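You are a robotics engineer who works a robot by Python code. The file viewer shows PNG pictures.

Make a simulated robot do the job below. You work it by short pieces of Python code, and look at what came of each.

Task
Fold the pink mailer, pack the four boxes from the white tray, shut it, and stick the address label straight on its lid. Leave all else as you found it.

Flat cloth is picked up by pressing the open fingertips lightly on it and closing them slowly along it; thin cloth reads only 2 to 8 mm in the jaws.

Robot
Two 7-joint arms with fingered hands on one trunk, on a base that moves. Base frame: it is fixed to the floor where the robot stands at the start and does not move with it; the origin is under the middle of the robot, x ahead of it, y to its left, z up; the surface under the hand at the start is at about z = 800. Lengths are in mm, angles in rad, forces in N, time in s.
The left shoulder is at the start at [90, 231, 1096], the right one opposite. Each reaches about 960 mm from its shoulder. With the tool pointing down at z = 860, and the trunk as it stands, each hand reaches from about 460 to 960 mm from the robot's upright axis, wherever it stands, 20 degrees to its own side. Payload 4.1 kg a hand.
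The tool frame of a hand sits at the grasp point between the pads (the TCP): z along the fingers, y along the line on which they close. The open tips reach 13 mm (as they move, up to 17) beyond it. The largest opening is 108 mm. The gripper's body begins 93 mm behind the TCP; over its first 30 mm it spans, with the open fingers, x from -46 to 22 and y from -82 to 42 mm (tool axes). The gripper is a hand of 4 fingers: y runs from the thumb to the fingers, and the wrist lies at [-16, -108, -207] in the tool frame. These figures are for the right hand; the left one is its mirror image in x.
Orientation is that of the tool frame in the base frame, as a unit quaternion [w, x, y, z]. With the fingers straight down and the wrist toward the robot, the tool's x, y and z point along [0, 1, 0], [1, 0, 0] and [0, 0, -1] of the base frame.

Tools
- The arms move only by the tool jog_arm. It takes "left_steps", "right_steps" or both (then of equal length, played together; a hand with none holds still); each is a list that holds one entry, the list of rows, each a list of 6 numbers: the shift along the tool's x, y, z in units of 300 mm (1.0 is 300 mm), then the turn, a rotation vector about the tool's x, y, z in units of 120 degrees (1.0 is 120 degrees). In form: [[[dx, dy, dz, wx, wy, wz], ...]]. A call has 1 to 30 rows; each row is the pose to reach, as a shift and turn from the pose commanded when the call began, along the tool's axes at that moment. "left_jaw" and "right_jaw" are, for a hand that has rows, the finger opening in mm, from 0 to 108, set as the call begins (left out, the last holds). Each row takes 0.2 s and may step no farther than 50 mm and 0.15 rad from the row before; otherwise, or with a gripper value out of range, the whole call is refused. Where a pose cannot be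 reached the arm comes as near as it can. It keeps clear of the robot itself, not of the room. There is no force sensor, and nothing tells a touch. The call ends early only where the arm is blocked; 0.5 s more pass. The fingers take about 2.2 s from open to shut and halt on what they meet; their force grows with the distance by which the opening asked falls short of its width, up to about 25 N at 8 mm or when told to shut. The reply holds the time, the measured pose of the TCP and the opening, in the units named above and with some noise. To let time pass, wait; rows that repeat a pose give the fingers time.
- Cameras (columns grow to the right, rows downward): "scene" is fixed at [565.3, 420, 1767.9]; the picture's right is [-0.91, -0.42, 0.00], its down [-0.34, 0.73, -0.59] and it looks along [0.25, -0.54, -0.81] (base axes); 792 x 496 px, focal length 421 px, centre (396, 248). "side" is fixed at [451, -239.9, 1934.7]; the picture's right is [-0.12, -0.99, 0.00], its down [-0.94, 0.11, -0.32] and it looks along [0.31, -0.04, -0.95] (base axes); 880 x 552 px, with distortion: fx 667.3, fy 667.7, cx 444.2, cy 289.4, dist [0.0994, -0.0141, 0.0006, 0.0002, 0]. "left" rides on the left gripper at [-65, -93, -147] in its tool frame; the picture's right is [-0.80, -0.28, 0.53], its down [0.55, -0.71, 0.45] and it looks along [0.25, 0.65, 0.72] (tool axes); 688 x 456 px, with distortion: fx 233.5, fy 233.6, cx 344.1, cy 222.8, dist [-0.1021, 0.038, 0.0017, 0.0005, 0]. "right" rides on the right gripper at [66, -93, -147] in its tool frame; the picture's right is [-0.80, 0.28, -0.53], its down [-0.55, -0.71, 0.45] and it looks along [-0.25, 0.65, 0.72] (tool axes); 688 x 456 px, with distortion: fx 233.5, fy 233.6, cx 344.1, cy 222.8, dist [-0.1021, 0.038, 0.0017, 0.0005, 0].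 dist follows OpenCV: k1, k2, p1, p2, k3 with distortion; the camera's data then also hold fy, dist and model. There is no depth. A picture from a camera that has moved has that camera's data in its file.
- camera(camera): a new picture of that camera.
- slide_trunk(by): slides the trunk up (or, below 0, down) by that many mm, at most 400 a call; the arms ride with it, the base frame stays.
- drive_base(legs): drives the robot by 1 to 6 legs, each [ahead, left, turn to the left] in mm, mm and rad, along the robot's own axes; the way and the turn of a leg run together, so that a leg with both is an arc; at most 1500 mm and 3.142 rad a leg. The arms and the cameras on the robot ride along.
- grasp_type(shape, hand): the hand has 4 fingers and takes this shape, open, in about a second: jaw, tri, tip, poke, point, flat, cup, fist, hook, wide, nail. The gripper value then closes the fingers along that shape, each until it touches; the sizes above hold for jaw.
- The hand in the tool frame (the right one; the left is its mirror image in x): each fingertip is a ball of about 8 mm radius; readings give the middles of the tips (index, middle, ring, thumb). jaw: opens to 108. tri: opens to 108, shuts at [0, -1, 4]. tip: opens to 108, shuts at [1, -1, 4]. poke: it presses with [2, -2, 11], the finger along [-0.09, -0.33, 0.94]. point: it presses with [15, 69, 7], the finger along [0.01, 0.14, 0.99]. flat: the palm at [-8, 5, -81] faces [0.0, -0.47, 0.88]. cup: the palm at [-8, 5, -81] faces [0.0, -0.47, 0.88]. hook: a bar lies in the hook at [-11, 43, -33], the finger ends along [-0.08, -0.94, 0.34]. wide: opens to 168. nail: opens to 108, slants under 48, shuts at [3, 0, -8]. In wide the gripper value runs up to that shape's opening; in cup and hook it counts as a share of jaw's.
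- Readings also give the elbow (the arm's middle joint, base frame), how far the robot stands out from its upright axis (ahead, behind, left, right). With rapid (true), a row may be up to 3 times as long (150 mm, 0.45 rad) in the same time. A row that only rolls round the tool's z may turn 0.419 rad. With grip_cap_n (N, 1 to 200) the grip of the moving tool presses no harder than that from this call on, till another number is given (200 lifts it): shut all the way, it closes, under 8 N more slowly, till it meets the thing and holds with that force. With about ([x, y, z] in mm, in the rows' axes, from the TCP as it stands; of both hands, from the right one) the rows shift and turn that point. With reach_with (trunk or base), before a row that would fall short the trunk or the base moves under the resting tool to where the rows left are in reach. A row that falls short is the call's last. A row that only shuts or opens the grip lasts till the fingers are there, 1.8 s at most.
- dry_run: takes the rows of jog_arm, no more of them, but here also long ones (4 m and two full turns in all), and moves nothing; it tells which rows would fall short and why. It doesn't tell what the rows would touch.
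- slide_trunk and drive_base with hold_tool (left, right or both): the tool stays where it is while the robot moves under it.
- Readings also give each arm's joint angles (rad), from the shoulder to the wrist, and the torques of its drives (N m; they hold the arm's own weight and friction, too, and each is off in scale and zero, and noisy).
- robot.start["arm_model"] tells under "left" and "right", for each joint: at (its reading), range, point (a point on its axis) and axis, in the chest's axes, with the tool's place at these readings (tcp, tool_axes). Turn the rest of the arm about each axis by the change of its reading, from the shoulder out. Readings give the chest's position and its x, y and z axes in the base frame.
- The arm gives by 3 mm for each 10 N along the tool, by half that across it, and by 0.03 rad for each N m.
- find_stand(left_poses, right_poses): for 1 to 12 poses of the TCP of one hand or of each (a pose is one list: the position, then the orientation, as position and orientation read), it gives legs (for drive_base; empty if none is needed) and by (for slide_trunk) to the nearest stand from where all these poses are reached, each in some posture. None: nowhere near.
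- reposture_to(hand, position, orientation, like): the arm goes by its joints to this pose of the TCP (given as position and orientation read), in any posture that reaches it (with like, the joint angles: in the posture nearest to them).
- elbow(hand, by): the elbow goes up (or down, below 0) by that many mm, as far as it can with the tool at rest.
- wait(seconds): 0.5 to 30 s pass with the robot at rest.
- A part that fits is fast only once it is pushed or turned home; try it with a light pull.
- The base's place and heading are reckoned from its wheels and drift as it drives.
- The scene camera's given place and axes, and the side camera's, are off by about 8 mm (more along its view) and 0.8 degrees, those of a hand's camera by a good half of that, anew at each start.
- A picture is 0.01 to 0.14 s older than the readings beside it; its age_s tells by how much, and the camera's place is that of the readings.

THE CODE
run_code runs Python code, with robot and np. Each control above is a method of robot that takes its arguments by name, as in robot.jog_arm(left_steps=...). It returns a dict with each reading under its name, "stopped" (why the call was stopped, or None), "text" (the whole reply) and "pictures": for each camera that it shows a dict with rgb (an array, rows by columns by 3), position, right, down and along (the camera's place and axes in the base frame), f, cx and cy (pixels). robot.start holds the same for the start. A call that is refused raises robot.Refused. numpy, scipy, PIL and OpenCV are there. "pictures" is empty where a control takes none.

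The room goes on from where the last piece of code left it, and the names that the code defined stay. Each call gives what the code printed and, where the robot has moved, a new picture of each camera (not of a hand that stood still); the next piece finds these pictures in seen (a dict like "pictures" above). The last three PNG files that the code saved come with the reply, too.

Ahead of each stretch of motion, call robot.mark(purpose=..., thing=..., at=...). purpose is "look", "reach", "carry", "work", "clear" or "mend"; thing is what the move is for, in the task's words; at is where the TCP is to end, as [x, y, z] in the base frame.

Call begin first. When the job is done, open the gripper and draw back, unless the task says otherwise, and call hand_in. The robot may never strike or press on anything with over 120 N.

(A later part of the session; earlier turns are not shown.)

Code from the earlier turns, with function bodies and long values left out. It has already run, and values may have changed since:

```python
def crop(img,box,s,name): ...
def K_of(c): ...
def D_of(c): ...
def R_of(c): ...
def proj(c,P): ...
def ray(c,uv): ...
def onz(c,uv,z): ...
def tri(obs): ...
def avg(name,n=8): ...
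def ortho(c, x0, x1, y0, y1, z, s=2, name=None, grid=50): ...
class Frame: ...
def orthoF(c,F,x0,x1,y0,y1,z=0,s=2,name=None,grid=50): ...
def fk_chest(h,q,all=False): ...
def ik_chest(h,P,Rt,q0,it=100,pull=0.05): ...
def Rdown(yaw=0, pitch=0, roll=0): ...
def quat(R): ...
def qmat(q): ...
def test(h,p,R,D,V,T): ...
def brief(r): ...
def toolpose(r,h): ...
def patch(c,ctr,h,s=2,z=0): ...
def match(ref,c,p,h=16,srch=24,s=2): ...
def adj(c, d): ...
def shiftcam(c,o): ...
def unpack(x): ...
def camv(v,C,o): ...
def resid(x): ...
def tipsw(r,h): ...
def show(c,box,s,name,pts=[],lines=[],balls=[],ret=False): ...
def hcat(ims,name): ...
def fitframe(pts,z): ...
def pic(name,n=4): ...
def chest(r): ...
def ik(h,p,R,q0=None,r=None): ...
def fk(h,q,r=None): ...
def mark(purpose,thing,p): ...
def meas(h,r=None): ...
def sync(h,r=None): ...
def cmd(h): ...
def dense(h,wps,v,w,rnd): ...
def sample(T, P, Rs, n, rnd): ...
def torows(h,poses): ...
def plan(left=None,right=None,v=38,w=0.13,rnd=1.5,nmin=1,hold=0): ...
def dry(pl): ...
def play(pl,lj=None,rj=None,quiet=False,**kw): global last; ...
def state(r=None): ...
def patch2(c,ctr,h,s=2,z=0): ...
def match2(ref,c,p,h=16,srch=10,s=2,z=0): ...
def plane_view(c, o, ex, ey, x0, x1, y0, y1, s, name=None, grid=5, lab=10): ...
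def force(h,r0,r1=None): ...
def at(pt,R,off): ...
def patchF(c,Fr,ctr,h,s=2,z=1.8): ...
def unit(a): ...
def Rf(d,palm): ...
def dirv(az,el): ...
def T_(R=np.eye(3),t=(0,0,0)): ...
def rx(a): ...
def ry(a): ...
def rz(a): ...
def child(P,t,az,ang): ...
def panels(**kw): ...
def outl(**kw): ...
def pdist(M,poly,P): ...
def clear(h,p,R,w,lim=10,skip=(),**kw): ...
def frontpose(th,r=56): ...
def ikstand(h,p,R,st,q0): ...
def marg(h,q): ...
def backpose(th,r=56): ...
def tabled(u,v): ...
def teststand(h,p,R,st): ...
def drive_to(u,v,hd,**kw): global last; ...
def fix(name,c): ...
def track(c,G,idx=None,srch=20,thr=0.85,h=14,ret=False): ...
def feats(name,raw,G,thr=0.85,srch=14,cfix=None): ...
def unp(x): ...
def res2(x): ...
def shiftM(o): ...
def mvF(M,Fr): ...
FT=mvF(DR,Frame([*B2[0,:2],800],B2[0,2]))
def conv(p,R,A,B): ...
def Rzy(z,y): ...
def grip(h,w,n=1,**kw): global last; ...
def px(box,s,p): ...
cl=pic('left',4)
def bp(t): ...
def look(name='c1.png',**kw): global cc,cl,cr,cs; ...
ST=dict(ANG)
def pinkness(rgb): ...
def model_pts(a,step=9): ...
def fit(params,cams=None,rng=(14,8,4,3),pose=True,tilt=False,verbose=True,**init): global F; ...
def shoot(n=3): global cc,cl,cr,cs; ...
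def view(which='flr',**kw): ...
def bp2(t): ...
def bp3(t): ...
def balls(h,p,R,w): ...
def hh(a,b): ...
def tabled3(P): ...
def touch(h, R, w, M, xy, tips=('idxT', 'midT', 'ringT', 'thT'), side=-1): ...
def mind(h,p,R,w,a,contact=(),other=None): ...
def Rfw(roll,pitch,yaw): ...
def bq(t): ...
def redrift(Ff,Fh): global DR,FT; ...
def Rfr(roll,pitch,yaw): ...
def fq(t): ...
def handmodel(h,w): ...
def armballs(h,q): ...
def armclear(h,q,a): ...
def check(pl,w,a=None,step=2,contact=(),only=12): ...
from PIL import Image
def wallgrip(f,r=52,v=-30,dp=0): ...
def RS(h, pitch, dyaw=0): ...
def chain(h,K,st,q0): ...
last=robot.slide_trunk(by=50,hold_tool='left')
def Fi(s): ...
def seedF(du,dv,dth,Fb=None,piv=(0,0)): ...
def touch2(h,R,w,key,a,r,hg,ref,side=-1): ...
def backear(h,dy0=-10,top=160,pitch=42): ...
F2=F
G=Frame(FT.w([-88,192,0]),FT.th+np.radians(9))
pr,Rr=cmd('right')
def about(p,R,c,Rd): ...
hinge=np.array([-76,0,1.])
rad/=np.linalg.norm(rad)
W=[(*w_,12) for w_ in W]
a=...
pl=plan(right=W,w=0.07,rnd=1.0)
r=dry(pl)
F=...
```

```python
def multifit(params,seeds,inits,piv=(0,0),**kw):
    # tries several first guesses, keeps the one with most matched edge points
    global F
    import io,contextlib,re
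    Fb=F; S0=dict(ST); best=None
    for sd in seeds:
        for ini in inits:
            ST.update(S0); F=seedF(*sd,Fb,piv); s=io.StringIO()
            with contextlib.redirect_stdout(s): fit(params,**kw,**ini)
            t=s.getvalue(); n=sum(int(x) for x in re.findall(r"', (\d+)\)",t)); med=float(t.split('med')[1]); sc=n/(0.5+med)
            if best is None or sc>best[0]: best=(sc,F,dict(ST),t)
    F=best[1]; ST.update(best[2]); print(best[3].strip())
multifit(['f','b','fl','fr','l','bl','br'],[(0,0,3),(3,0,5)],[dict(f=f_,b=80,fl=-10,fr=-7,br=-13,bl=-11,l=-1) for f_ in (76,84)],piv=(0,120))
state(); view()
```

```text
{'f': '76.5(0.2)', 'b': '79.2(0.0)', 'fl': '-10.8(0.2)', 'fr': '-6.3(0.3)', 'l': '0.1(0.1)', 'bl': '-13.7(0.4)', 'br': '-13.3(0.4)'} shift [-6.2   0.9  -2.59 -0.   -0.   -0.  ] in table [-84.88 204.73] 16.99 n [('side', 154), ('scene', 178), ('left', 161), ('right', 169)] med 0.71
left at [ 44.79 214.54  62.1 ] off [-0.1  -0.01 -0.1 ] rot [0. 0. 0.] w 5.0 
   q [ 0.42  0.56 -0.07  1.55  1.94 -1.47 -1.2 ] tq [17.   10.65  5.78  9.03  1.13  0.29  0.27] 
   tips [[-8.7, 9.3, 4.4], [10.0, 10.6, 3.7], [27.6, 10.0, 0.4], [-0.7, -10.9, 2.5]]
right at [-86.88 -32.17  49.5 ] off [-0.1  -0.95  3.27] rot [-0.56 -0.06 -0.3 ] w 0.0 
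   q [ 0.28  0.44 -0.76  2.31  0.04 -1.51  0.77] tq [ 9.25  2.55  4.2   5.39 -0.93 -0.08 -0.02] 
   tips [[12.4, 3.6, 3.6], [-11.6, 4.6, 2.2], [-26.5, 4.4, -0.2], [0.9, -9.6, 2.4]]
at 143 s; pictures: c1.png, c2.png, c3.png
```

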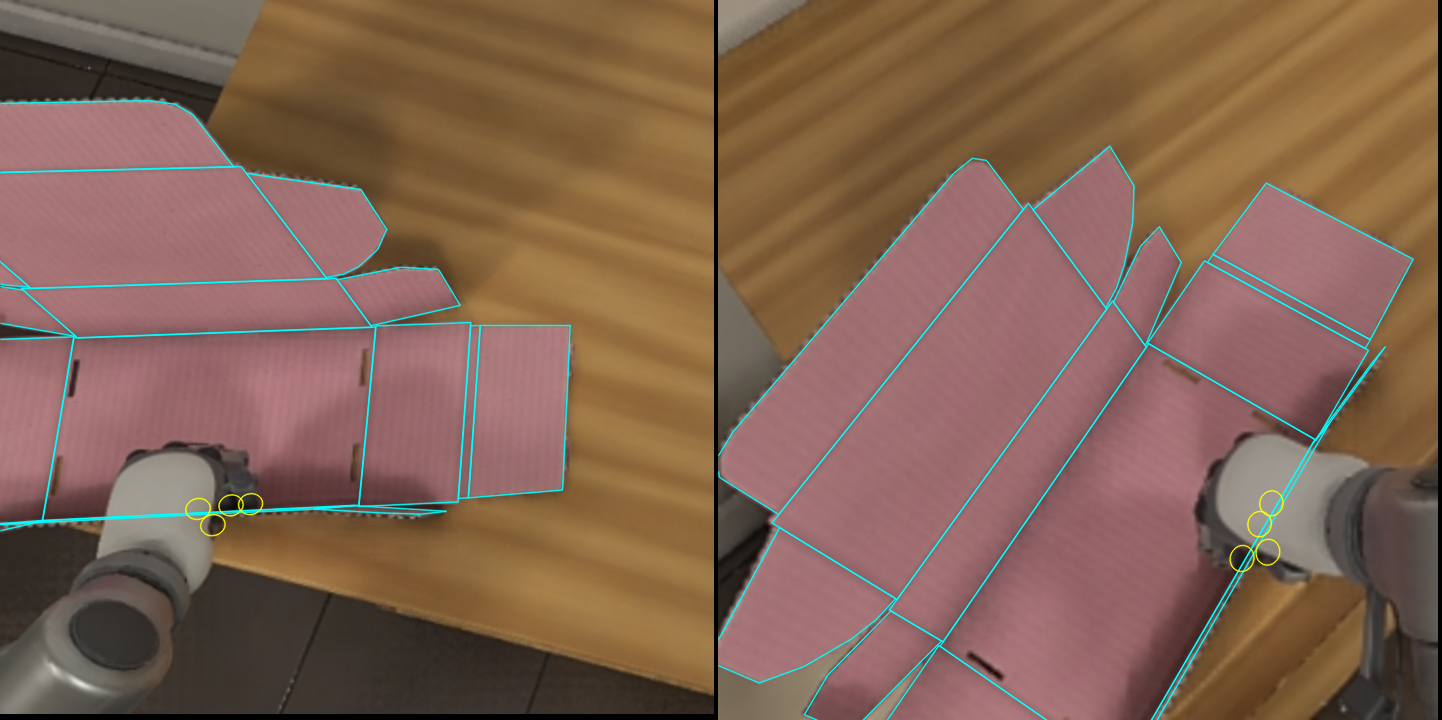

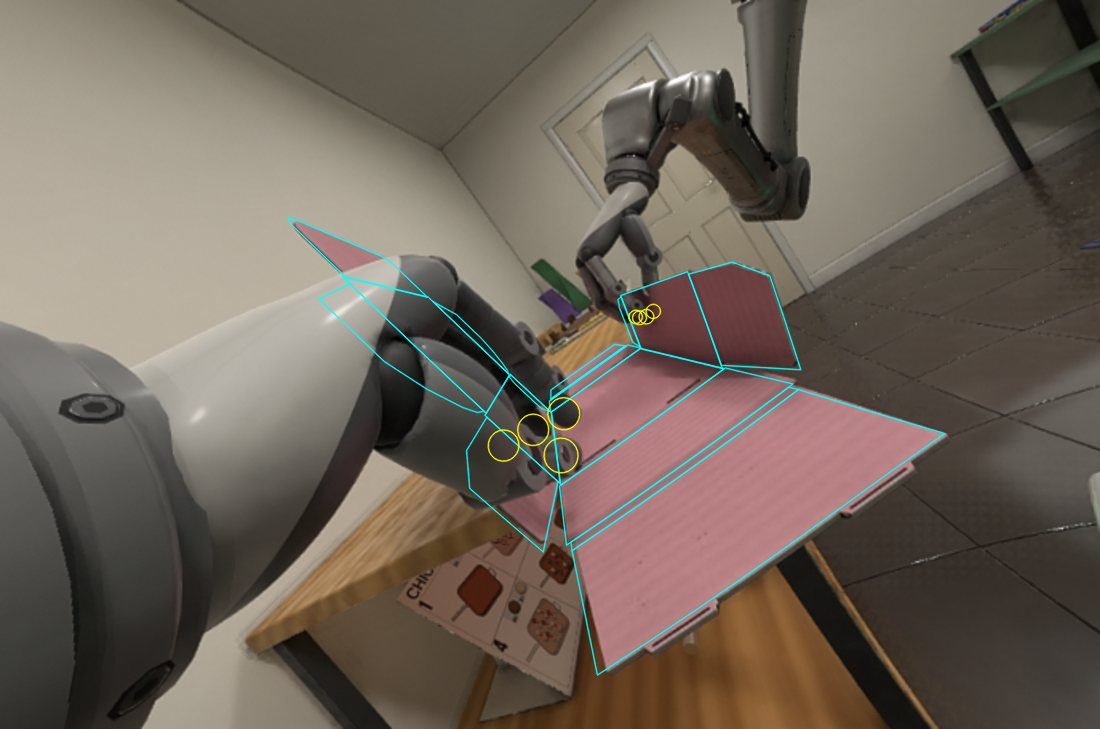

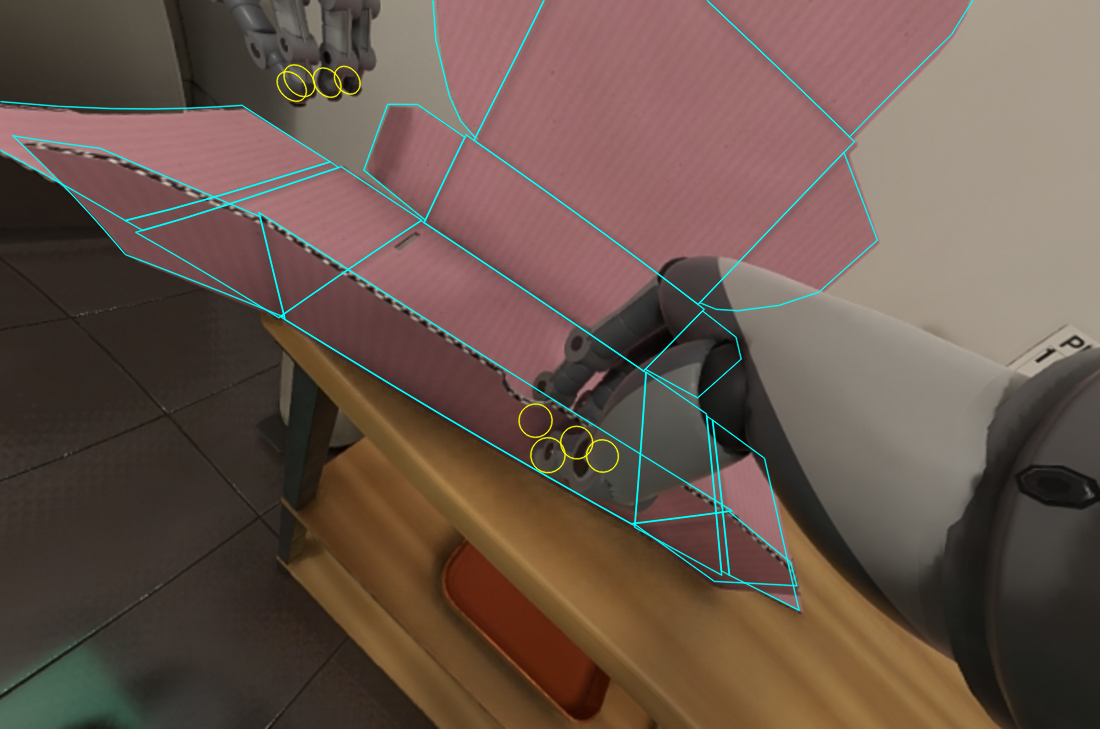

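```python
pr,Rr=cmd('right'); print(np.degrees(np.arctan2(Rr[1,1],Rr[0,1])))
a0=dict(ST,f=70)
for psi,c,w_ in ((0,(0,-12),80),(20,(-2,-18),84),(35,(-2,-22),90),(50,(0,-28),90),(70,(0,-35),90)):
    R=Rdown(psi,0); p=np.array([*c,14.]); q,e,er=ik('right',p,R); q,e,er=ik('right',p,R,q); q2,e2,_=ik('right',p+[-30,0,85],R,q)
    P,r_,n=balls('right',p,R,w_); lo=P[:,2]<125
    print(psi,round(marg('right',q),2),round(marg('right',q2),2),round(e,1),q.round(2),'vmax',(P[lo,1]+r_[lo]).max().round(),clear('right',p,R,w_,lim=25,skip=('base',),**a0),armclear('right',q,a0))
Image.fromarray(cl['rgb']).crop((380,260,620,430)).resize((1200,850),Image.LANCZOS).save('a.png')
```

```text
1.46214712759694
0 0.62 0.39 0.0 [ 0.86  0.67 -1.27  1.99  0.38 -1.32  1.31] vmax 10.0 ['thT-f 20i', 'mid2-b 13i', 'idxT-table 2'] (72, 'j6-f')
20 0.62 0.4 0.0 [ 0.8   0.72 -1.16  1.99  0.52 -1.11  0.88] vmax 19.0 ['thT-f 21i', 'ring2-b 10i', 'idxT-table 2'] (76, 'j6-f')
35 0.65 0.43 0.0 [ 0.79  0.74 -1.1   1.96  0.73 -1.    0.51] vmax 26.0 ['ring2-b 9i', 'idxT-table 2'] (82, 'j6-f')
50 0.7 0.49 0.0 [ 0.82  0.76 -1.06  1.91  1.01 -0.94  0.12] vmax 30.0 ['ring2-b 12i', 'idxT-table 2'] (93, 'j6-f')
70 0.82 0.61 0.0 [ 0.88  0.75 -1.02  1.79  1.38 -0.99 -0.42] vmax 30.0 ['ringT-b 24i', 'thT-r 24i', 'idxT-table 2'] (99, '')
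at 143 s; pictures: a.png
```

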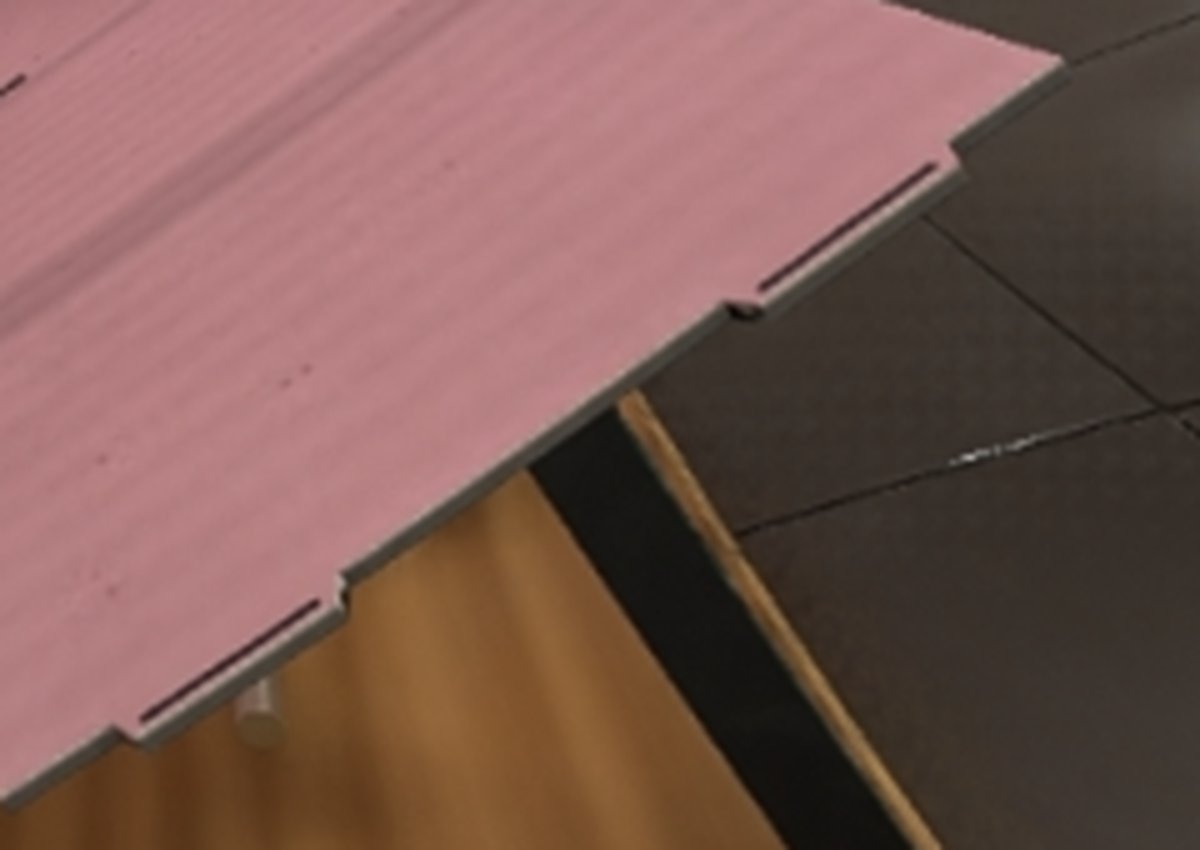

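```python
R0=Rdown(0,0); ph=np.array([-6,-12,6.])
pl=plan(right=[(pr+[-1,0,4],Rr,2.2),([-92,-28,92],Rr,30),([-45,-18,102],R0),([-8,-12,78],R0),([-6,-12,22],R0,30),(ph,R0,9)],rnd=1.2)
for i,(p,R) in enumerate(pl['right']): print(i,p.round(),mind('right',p,R,min(76,10*i+5),dict(ST,f=71)))
r=dry(pl)
```

```text
0 [-87. -31.  47.] (-5.2, 'thT-f')
1 [-88. -31.  49.] (-0.5, 'thT-f')
2 [-89. -30.  63.] (1.3, 'thT-f')
3 [-86. -27.  88.] (0.6, 'thT-f')
4 [-58. -21.  99.] (11.1, 'thT-f')
5 [-26. -15.  90.] (29.2, 'thT-f')
6 [ -8. -12.  66.] (33.6, 'thT-f')
7 [ -7. -12.  38.] (21.1, 'thT-f')
8 [ -6. -12.  18.] (2.3, 'thT-base')
9 [ -6. -12.  10.] (-6.4, 'thT-base')
10 [ -6. -12.   6.] (-10.0, 'thT-base')
rows 11 every row is in reach
right fingertips at the last pose, as now bent (base frame): [[830.0, 324.0, 804.0], [828.0, 301.0, 805.0], [827.0, 286.0, 807.0], [816.0, 314.0, 804.0]]
at 143 s; pictures: scene, side
```

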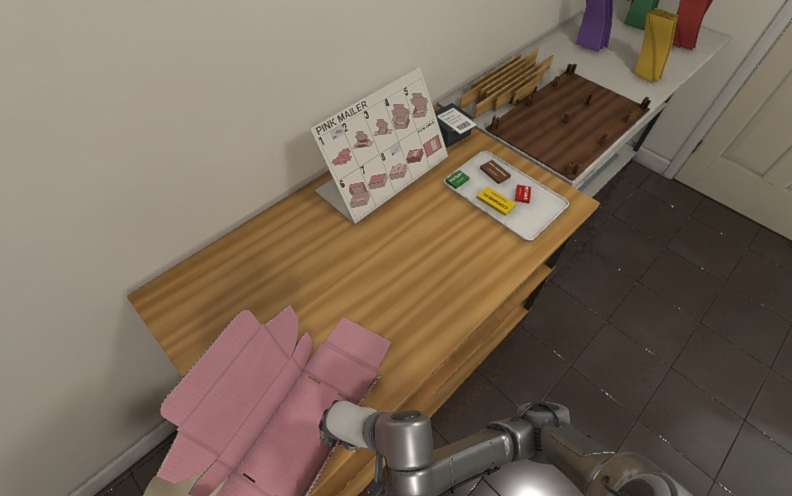

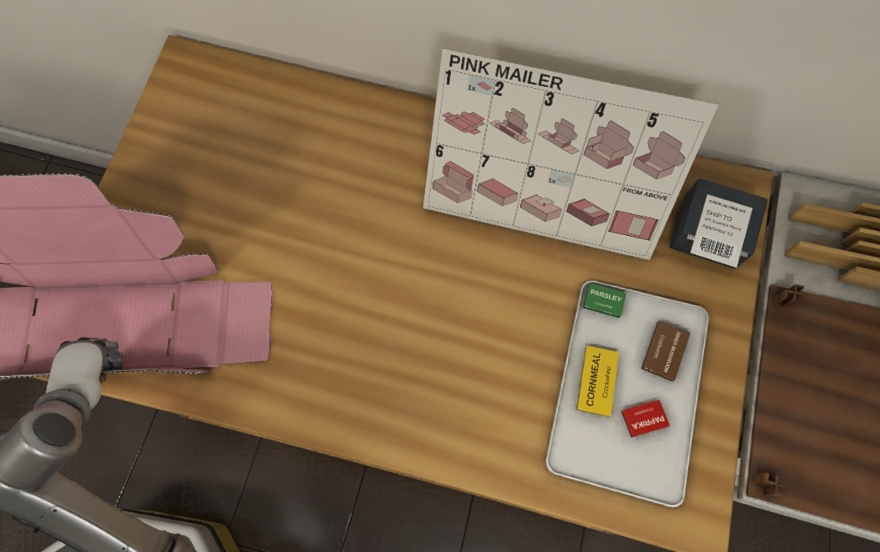

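```python
pl=plan(right=[(pr+[-2,0,4],Rr,2.2),([-103,-28,100],Rr,28),([-55,-18,110],R0),([-10,-12,84],R0),([-6,-12,22],R0,30),(ph,R0,8)],rnd=1.2)
print([mind('right',p,R,min(76,10*i+5),dict(ST,f=71))[0] for i,(p,R) in enumerate(pl['right'])])
r=dry(pl)
if 'short' not in r['text']:
    mark('reach','pink mailer floor',ph)
    play(pl,rj=76,quiet=True)
    shoot(); fit(['f','b','fl','fr','l','bl','br'],f=71); state(); view()
```

```text
[-5.0, 0.1, 4.7, 11.0, 15.1, 18.4, 29.4, 27.3, 17.5, 1.0, -6.7, -10.0]
rows 12 every row is in reach
right fingertips at the last pose, as now bent (base frame): [[830.0, 324.0, 804.0], [828.0, 301.0, 805.0], [827.0, 286.0, 807.0], [816.0, 314.0, 804.0]]
{'f': '76.8(0.1)', 'b': '79.0(0.0)', 'fl': '-7.6(0.4)', 'fr': '-4.7(0.4)', 'l': '0.3(0.1)', 'bl': '-14.5(0.3)', 'br': '-13.8(0.4)'} shift [-0.59 -0.09 -0.   -0.    0.   -0.  ] in table [-85.42 204.48] 16.99 n [('side', 149), ('scene', 176), ('left', 174), ('right', 91)] med 0.71
left at [ 43.72 215.41  63.4 ] off [-1.76  0.78  1.2 ] rot [-0.01 -0.13  0.29] w 5.0 
   q [ 0.42  0.56 -0.07  1.54  1.94 -1.47 -1.2 ] tq [18.08  9.63  5.37  8.61  1.04  0.25  0.24] 
   tips [[-8.7, 9.3, 4.4], [10.0, 10.6, 3.7], [27.6, 10.0, 0.4], [-0.7, -10.9, 2.5]]
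right at [ -4.29 -11.9   14.7 ] off [1.11 0.01 8.7 ] rot [-0.47 -0.34  0.04] w 76.3 
   q [ 0.49  0.33 -0.78  1.96  0.15 -1.54  0.77] tq [ 6.53  1.04  1.13  1.76  0.97 -0.72 -0.16] 
   tips [[9.9, 44.6, 4.2], [-9.9, 47.1, 4.0], [-28.3, 45.7, -0.1], [-4.5, -46.9, 3.4]]
at 148 s; pictures: scene, right, side, c1.png, c2.png, c3.png
```

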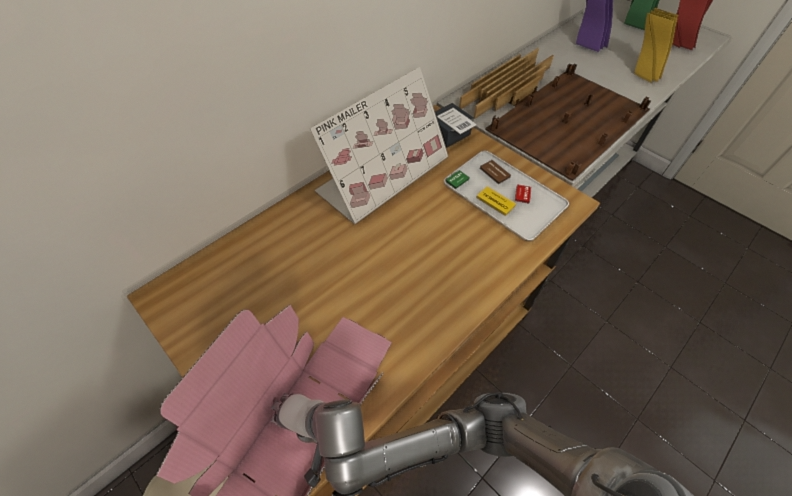

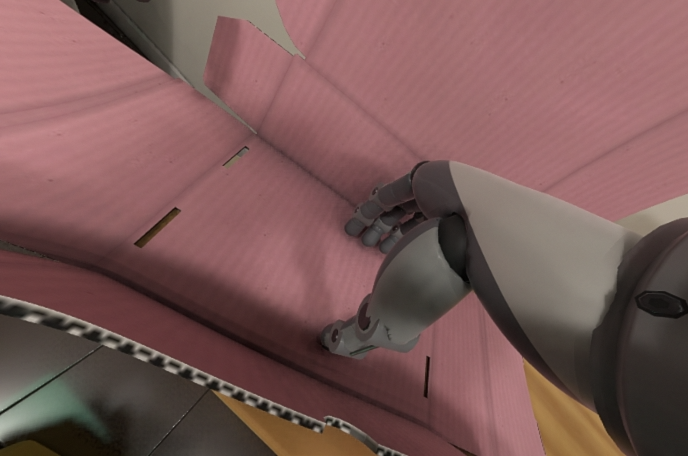

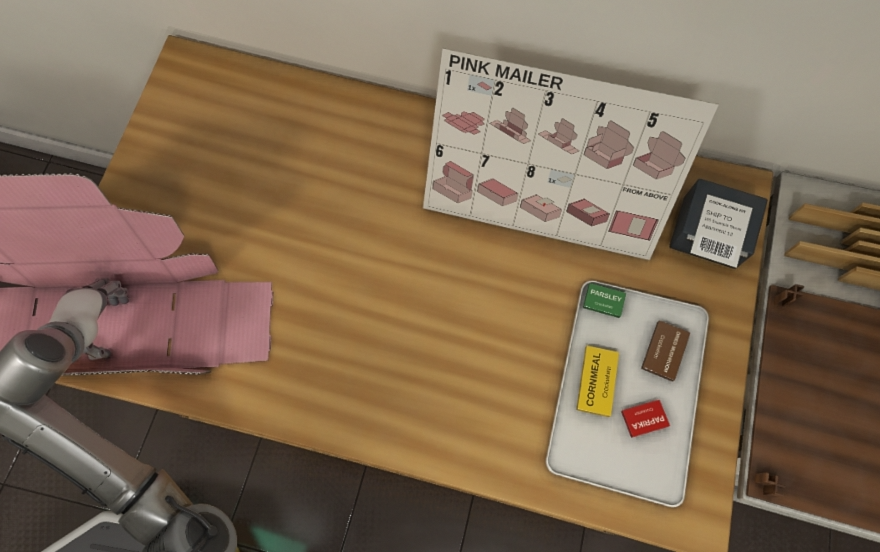

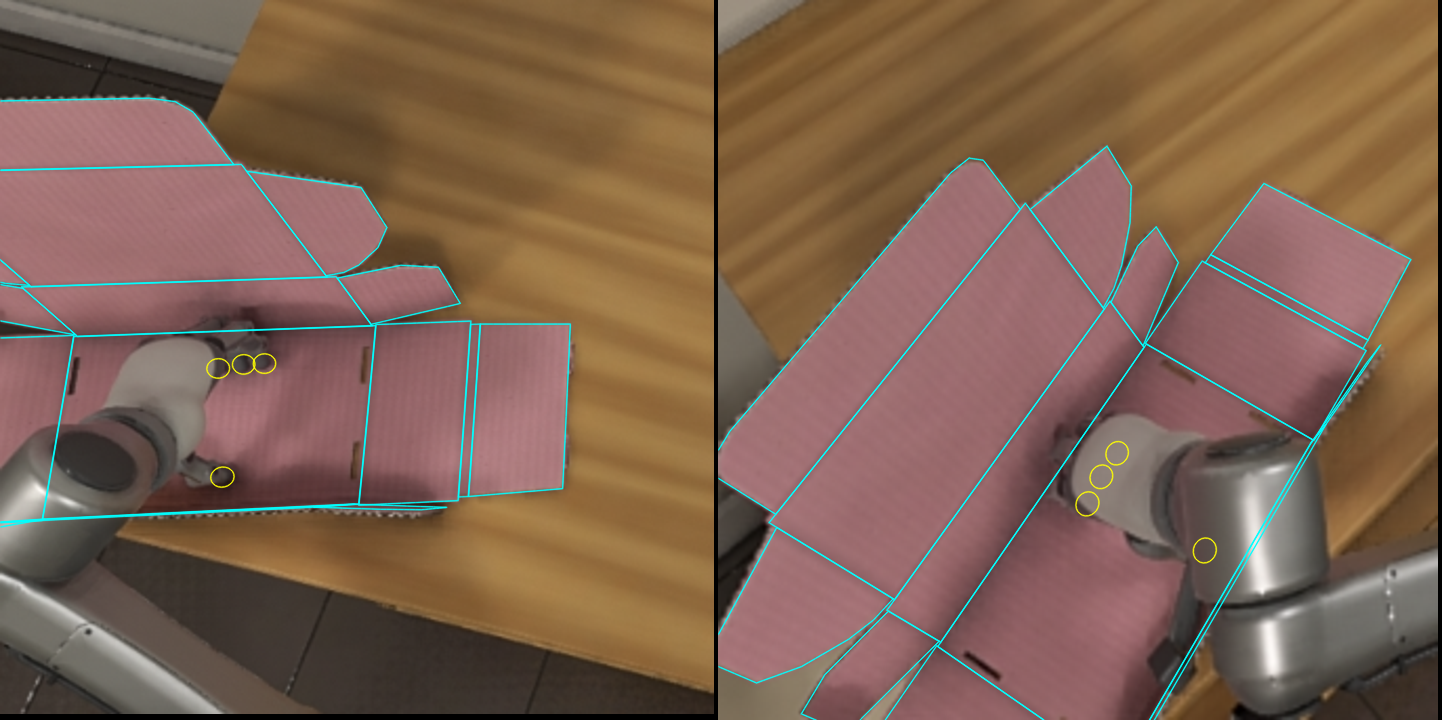

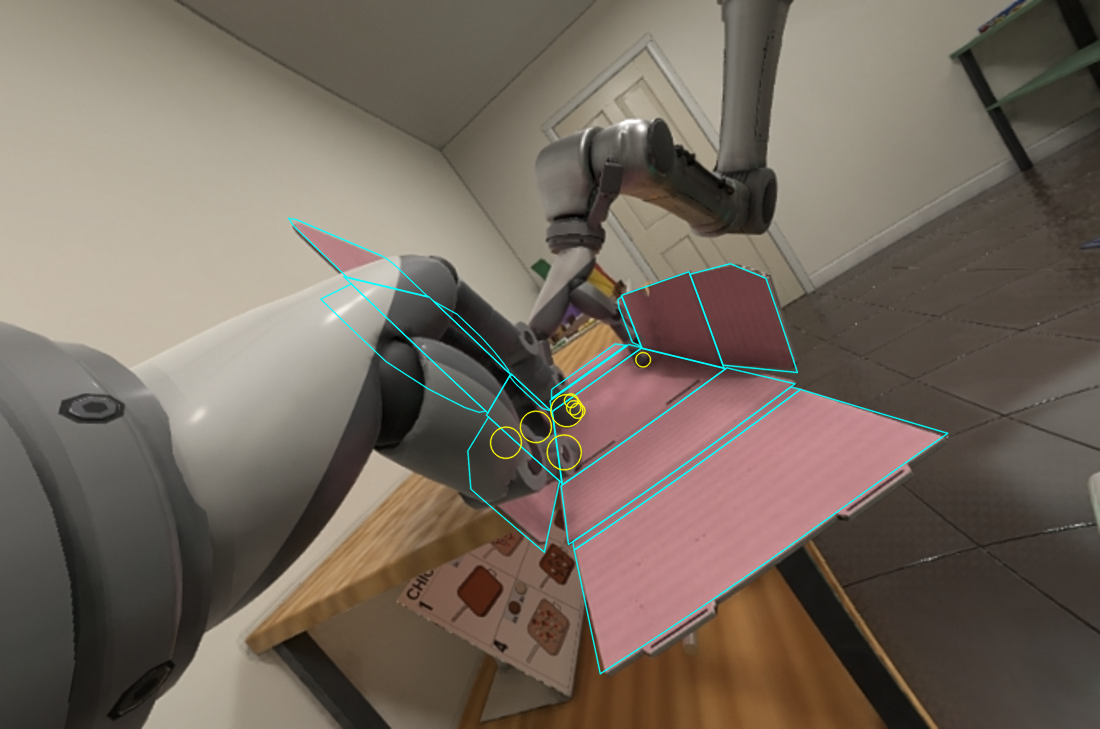

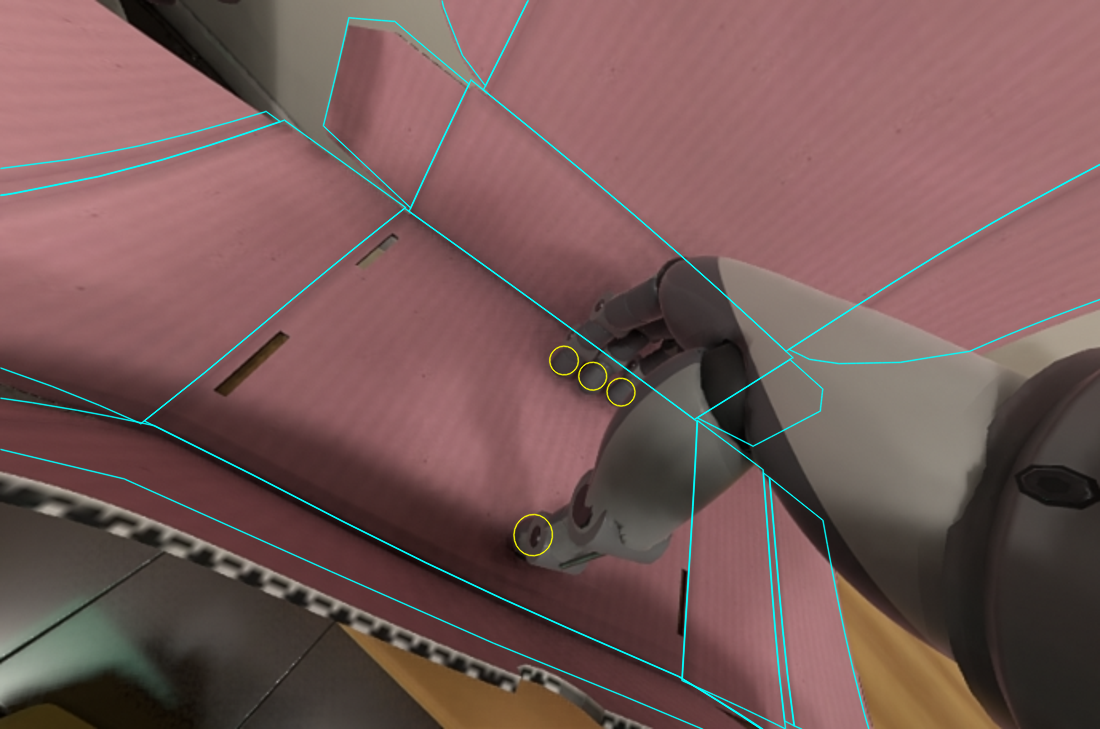

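```python
fit(['f','b','fl','fr','l','bl','br'],f=73)
def backear(h,dy0=-8,top=158,pitch=42,hg=32):
    k='bl' if h=='left' else 'br'; W=[]
    for al in (-24,-8,15,40,62,80,100,120,140,top):
        dy=np.interp(al,[80,160],[dy0,12]); R=RS(h,pitch,dy)
        b=np.interp(al,[-10,20,70,100,160],[ST['b'],88,88,ST['b'],ST['b']-6 if ST['b']<86 else ST['b']]); a=dict(ST,b=b,**{k:al})
        if al<=80: p=touch2(h,R,4,k,a,np.interp(al,[0,62,80],[52,56,60]),hg+np.interp(al,[-10,40],[5,0]),'idxT')
        else: p=touch2(h,R,4,k,a,np.interp(al,[80,120,160],[28,48,56]),hg-4,'ringT')
        W.append((p,R,a))
    return W
W=backear('left')
for p,R,a in W: print(p.round(),clear('left',p,R,4,lim=12,**a),hh(balls('left',p,R,4),balls('right',*meas('right'),76)))
R_=W[0][1]
pl=plan(left=[([100,226,40],R_),(W[0][0]+[4,32,2],R_),(*W[0][:2],25)]+[(p,R,17) for p,R,a in W[1:]],rnd=1.0,hold=2)
check({'left':pl['left'][:7]},{'left':4,'right':76},step=1,only=15)
r=dry(pl)
```

```text
{'f': '76.8(0.1)', 'b': '79.1(0.0)', 'fl': '-7.7(0.4)', 'fr': '-5.2(0.4)', 'l': '0.2(0.1)', 'bl': '-14.4(0.3)', 'br': '-13.7(0.4)'} shift [ 0.03 -0.03  0.   -0.    0.   -0.  ] in table [-85.39 204.46] 16.99 n [('side', 148), ('scene', 176), ('left', 173), ('right', 91)] med 0.7
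[131. 166.  26.] ['idx2-bl -0o'] (159, 'idxT', 'idx2')
[116. 175.  29.] ['idx2-bl -0o'] (162, 'idx3', 'idx1')
[ 84. 179.  32.] ['idx2-bl -0o'] (158, 'mid2', 'idx1')
[ 59. 173.  30.] ['idxT-bl 0o', 'thT-l 10i'] (147, 'mid2', 'idx1')
[ 42. 160.  31.] ['idxT-bl 0o', 'ring1-dl 8i', 'thT-l 11i'] (131, 'mid2', 'idx1')
[ 32. 146.  34.] ['mid2-bl -0o', 'palm-dl 9i'] (117, 'mid2', 'idx1')
[ 15. 128.  29.] ['ringT-bl 0o', 'thT-l 9i'] (101, 'mid2', 'idx1')
[  9. 107.  32.] ['ringT-bl 0o'] (82, 'mid2', 'idx1')
[16. 87. 32.] ['ringT-bl 0o'] (62, 'mid2', 'idx1')
[27. 71. 30.] ['thT-base 10i', 'ringT-bl 0o', 'thT-table 12'] (46, 'mid2', 'idx1')
l 1 [ 94. 223.  43.] (14.8, 'mid3-bl') 
l 2 [122. 208.  33.] (5.7, 'idx2-bl') 
l 3 [133. 185.  28.] (9.0, 'idx2-bl') 
l 4 [128. 169.  27.] (5.1, 'idx2-bl') 
l 5 [114. 175.  29.] (-6.6, 'idx2-bl') 
l 6 [ 99. 177.  31.] (-10.4, 'thT-bl') 
rows 20 every row is in reach
left fingertips at the last pose, as now bent (base frame): [[854.0, 383.0, 833.0], [873.0, 384.0, 834.0], [891.0, 389.0, 837.0], [860.0, 399.0, 821.0]]
at 148 s; pictures: scene, side
```

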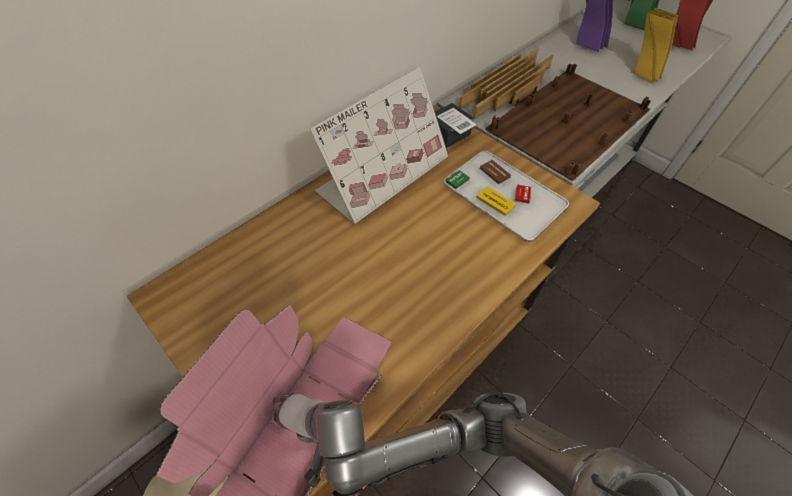

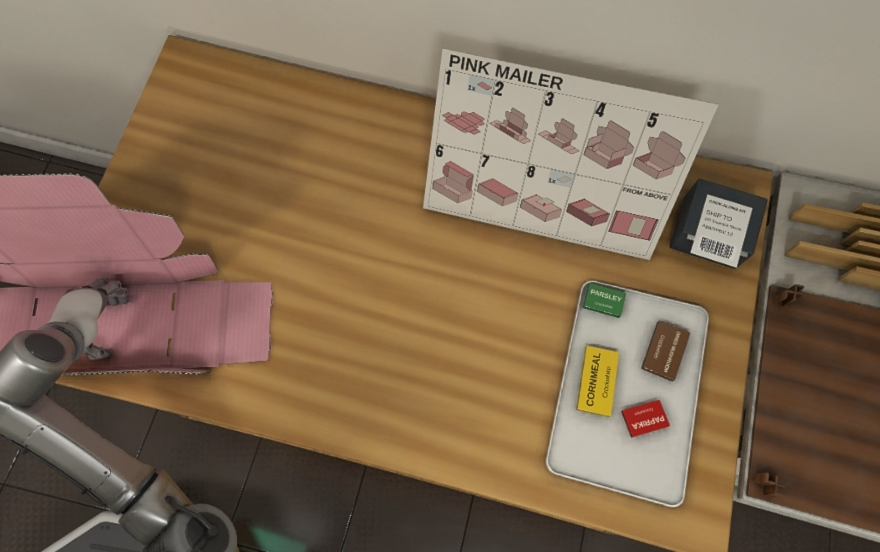

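```python
pl=plan(left=[([106,231,40],R_),(W[0][0]+[6,36,2],R_),(*W[0][:2],25)]+[(p,R,17) for p,R,a in W[1:]],rnd=1.0,hold=1)
check({'left':pl['left'][:5]},{'left':4,'right':76},step=1,only=15)
r=dry(pl)
if 'short' not in r['text']:
    mark('work','pink mailer back left ear',W[-1][0])
    play(pl,quiet=True)
    shoot(); multifit(['f','b','fl','bl','l'],[(0,0,0)],[dict(f=73,b=b_,bl=e_) for b_ in(66,74) for e_ in (145,156)]); state(); view()
```

```text
l 2 [123. 215.  33.] (12.1, 'idx2-bl') 
l 3 [135. 191.  28.] (10.0, 'idx2-bl') 
l 4 [130. 170.  27.] (7.0, 'idx2-bl') 
rows 19 every row is in reach
left fingertips at the last pose, as now bent (base frame): [[854.0, 383.0, 833.0], [873.0, 384.0, 834.0], [891.0, 389.0, 837.0], [860.0, 399.0, 821.0]]
{'f': '77.0(0.1)', 'b': '73.7(0.0)', 'fl': '-11.4(0.7)', 'bl': '156.9(0.4)', 'l': '0.0(0.2)'} shift [-0.26 -0.29  0.08 -0.    0.   -0.  ] in table [-85.55 204.11] 17.07 n [('side', 150), ('scene', 163), ('left', 163), ('right', 77)] med 0.68
left at [27.07 70.44 29.  ] off [-0.49 -0.33 -0.53] rot [0.16 0.22 0.05] w 5.5 
   q [ 0.26  0.31 -0.28  1.87  1.3  -0.91 -0.81] tq [14.72  3.03  4.01  9.88  0.17  0.83  0.23] 
   tips [[-7.7, 9.6, 4.5], [10.0, 10.6, 3.7], [27.6, 10.0, 0.4], [-0.7, -10.9, 2.5]]
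right at [ -4.27 -11.8   15.  ] off [ 0.93 -0.2   9.  ] rot [-0.38 -0.74  0.04] w 75.6 
   q [ 0.49  0.33 -0.78  1.96  0.14 -1.54  0.78] tq [ 8.04  1.34  1.79  2.01  0.8  -0.37  0.  ] 
   tips [[8.7, 46.1, 2.9], [-9.9, 47.1, 4.0], [-28.3, 45.7, -0.1], [-4.5, -46.9, 3.4]]
at 152 s; pictures: scene, left, side, c1.png, c2.png, c3.png
```

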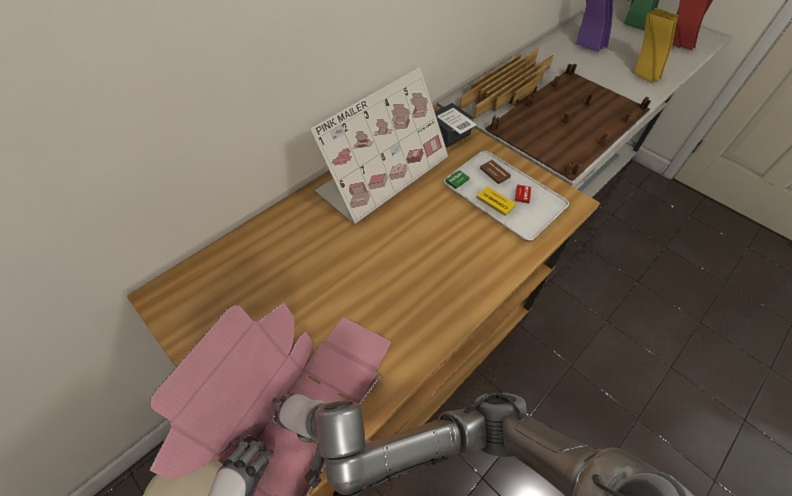

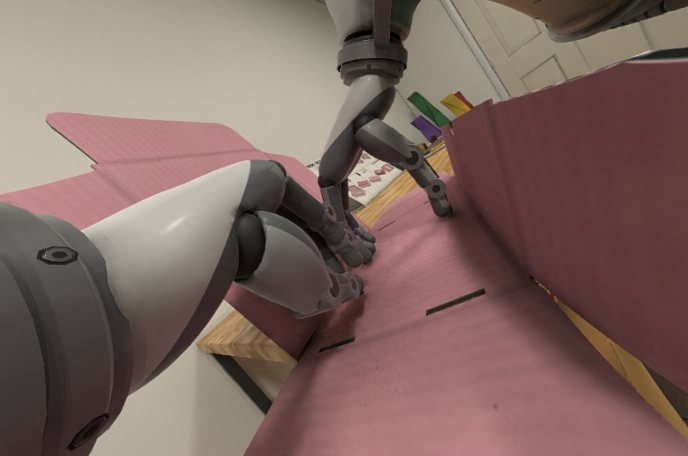

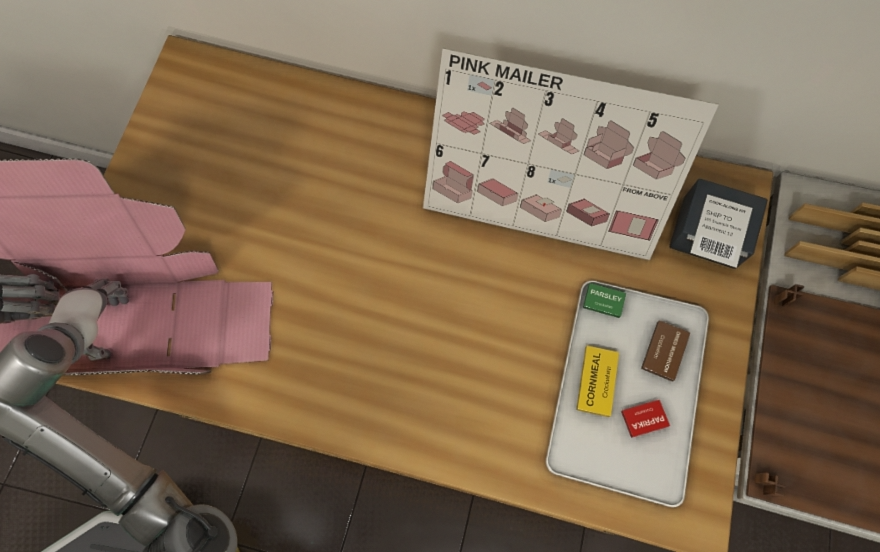

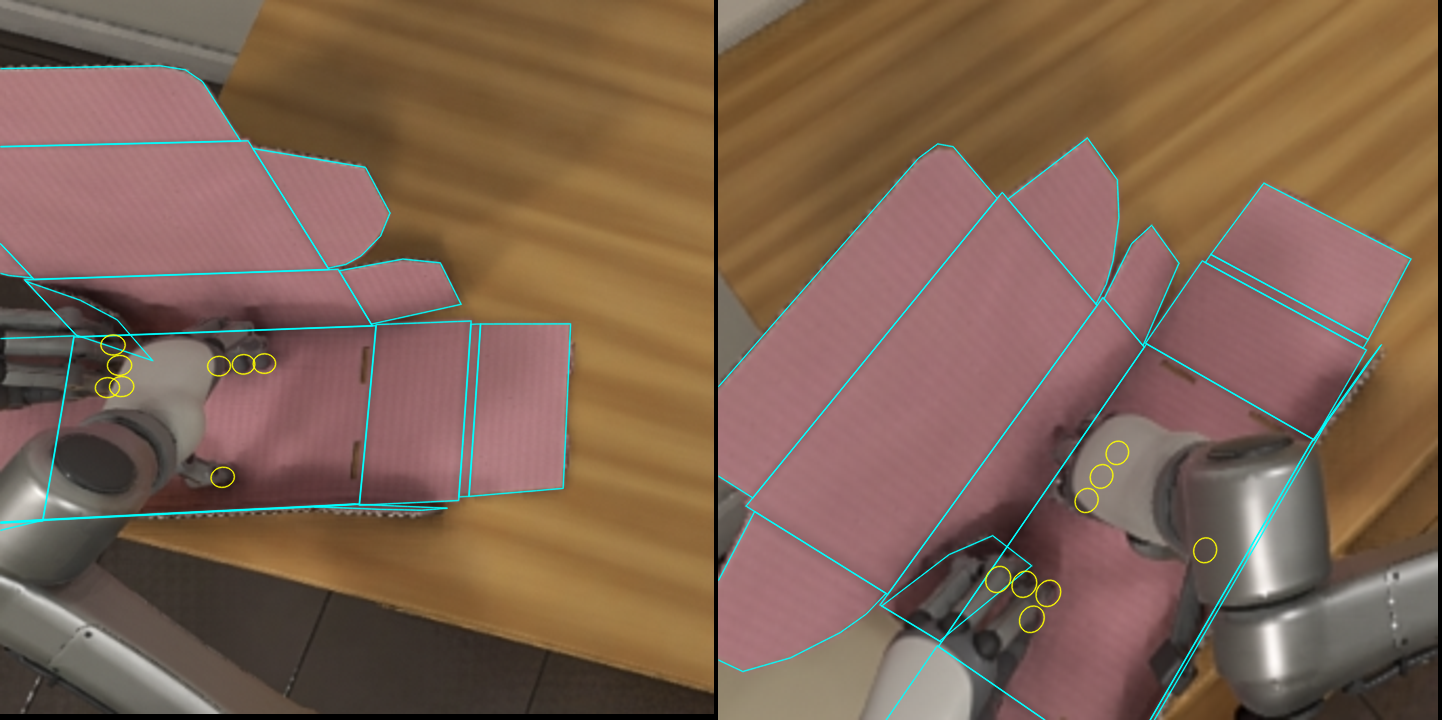

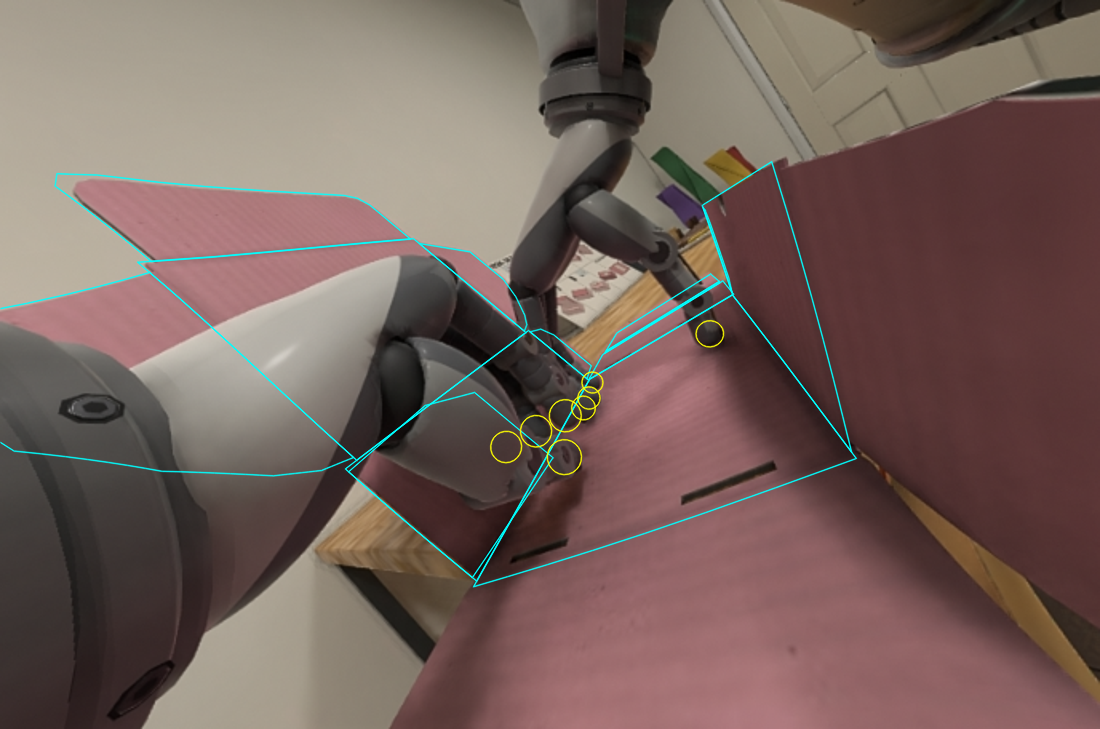

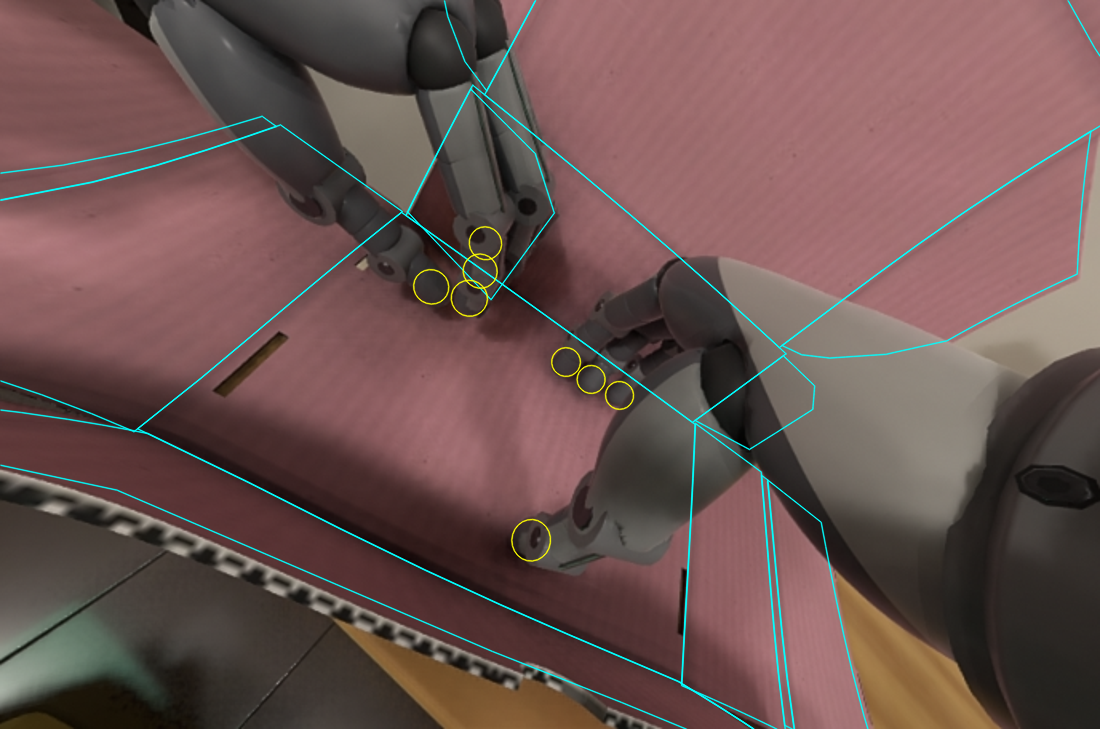

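```python
ST['f']=73; ST['fl']=-9; ST['b']=79
def frontear(h,dy0=12,top=158,pitch=42,hg=32):
    k='fl' if h=='left' else 'fr'; W=[]
    for al in (-22,-6,15,40,62,78,100,120,140,top):
        dy=np.interp(al,[78,160],[dy0,-8]); R=RS(h,pitch,dy)
        b=np.interp(al,[-10,25,70,100,160],[ST['f'],85,85,ST['f'],ST['f']-5 if ST['f']<86 else ST['f']]); a=dict(ST,f=b,**{k:al})
        if al<=78: p=touch2(h,R,4,k,a,np.interp(al,[0,62,78],[52,56,60]),hg+np.interp(al,[-10,40],[5,0]),'ringT')
        else: p=touch2(h,R,4,k,a,np.interp(al,[80,100,120,140,160],[26,30,40,52,56]),hg-4,'idxT')
        W.append((p,R,a))
    return W
Wb=W; ST['bl']=88
W=frontear('left')
for p,R,a in W: print(p.round(),clear('left',p,R,4,lim=12,**a),hh(balls('left',p,R,4),balls('right',*meas('right'),76)))
R_=W[0][1]
pl=plan(left=[(Wb[8][0],Wb[8][1],18),(Wb[7][0],Wb[8][1],20),(Wb[6][0],RS('left',42,4),22),([12,160,34],RS('left',42,4),25),([-25,208,38],RS('left',42,8)),([-110,232,38],R_),(W[0][0]+[-5,36,2],R_),(*W[0][:2],25)],rnd=1.0)
check({'left':pl['left']},{'left':4,'right':76},step=1,only=15,a=dict(ST,bl=88))
r=dry(pl)
```

```text
[-154.  158.   18.] ['ring2-fl -0o'] (112, 'mid1', 'cam')
[-139.  168.   23.] ['ring2-fl -0o'] (113, 'mid1', 'cam')
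[-110.  173.   29.] ['ring2-fl -0o'] (111, 'mid1', 'cam')
[-80. 167.  29.] ['ring2-fl 0o', 'thT-l 10i'] (109, 'idx1', 'cam')
[-63. 153.  30.] ['ring2-fl -0o', 'thT-l 10i'] (100, 'idx1', 'cam')
[-54. 144.  34.] ['mid2-fl -0o'] (93, 'idx1', 'cam')
[-47. 132.  33.] ['idxT-fl 0o'] (88, 'idx1', 'cam')
[-39. 115.  36.] ['idxT-fl -0o'] (79, 'idx1', 'cam')
[-38.  93.  38.] ['idxT-fl 0o'] (65, 'idx1', 'cam')
[-49.  78.  34.] ['idxT-fl 0o'] (54, 'idx1', 'cam')
l 0 [22. 78. 30.] (-8.6, 'th2-bl') 
l 1 [14. 93. 32.] (-6.7, 'th3-bl') 
l 2 [ 11. 112.  31.] (-10.1, 'thT-bl') 
l 3 [ 15. 133.  30.] (-6.0, 'idxT-bl') 
l 4 [ 11. 157.  33.] (11.1, 'thT-l') 
l 5 [ -7. 184.  36.] (13.7, 'thT-l') 
l 9 [-131.  216.   30.] (14.3, 'mid2-fl') 
l 10 [-155.  194.   21.] (12.7, 'ring2-fl') 
l 11 [-155.  170.   19.] (11.7, 'ring2-fl') 
l 12 [-154.  158.   18.] (9.4, 'ring1-fl') 
rows 13 every row is in reach
left fingertips at the last pose, as now bent (base frame): [[680.0, 482.0, 822.0], [698.0, 484.0, 823.0], [716.0, 489.0, 826.0], [685.0, 499.0, 810.0]]
at 152 s; pictures: scene, side
```

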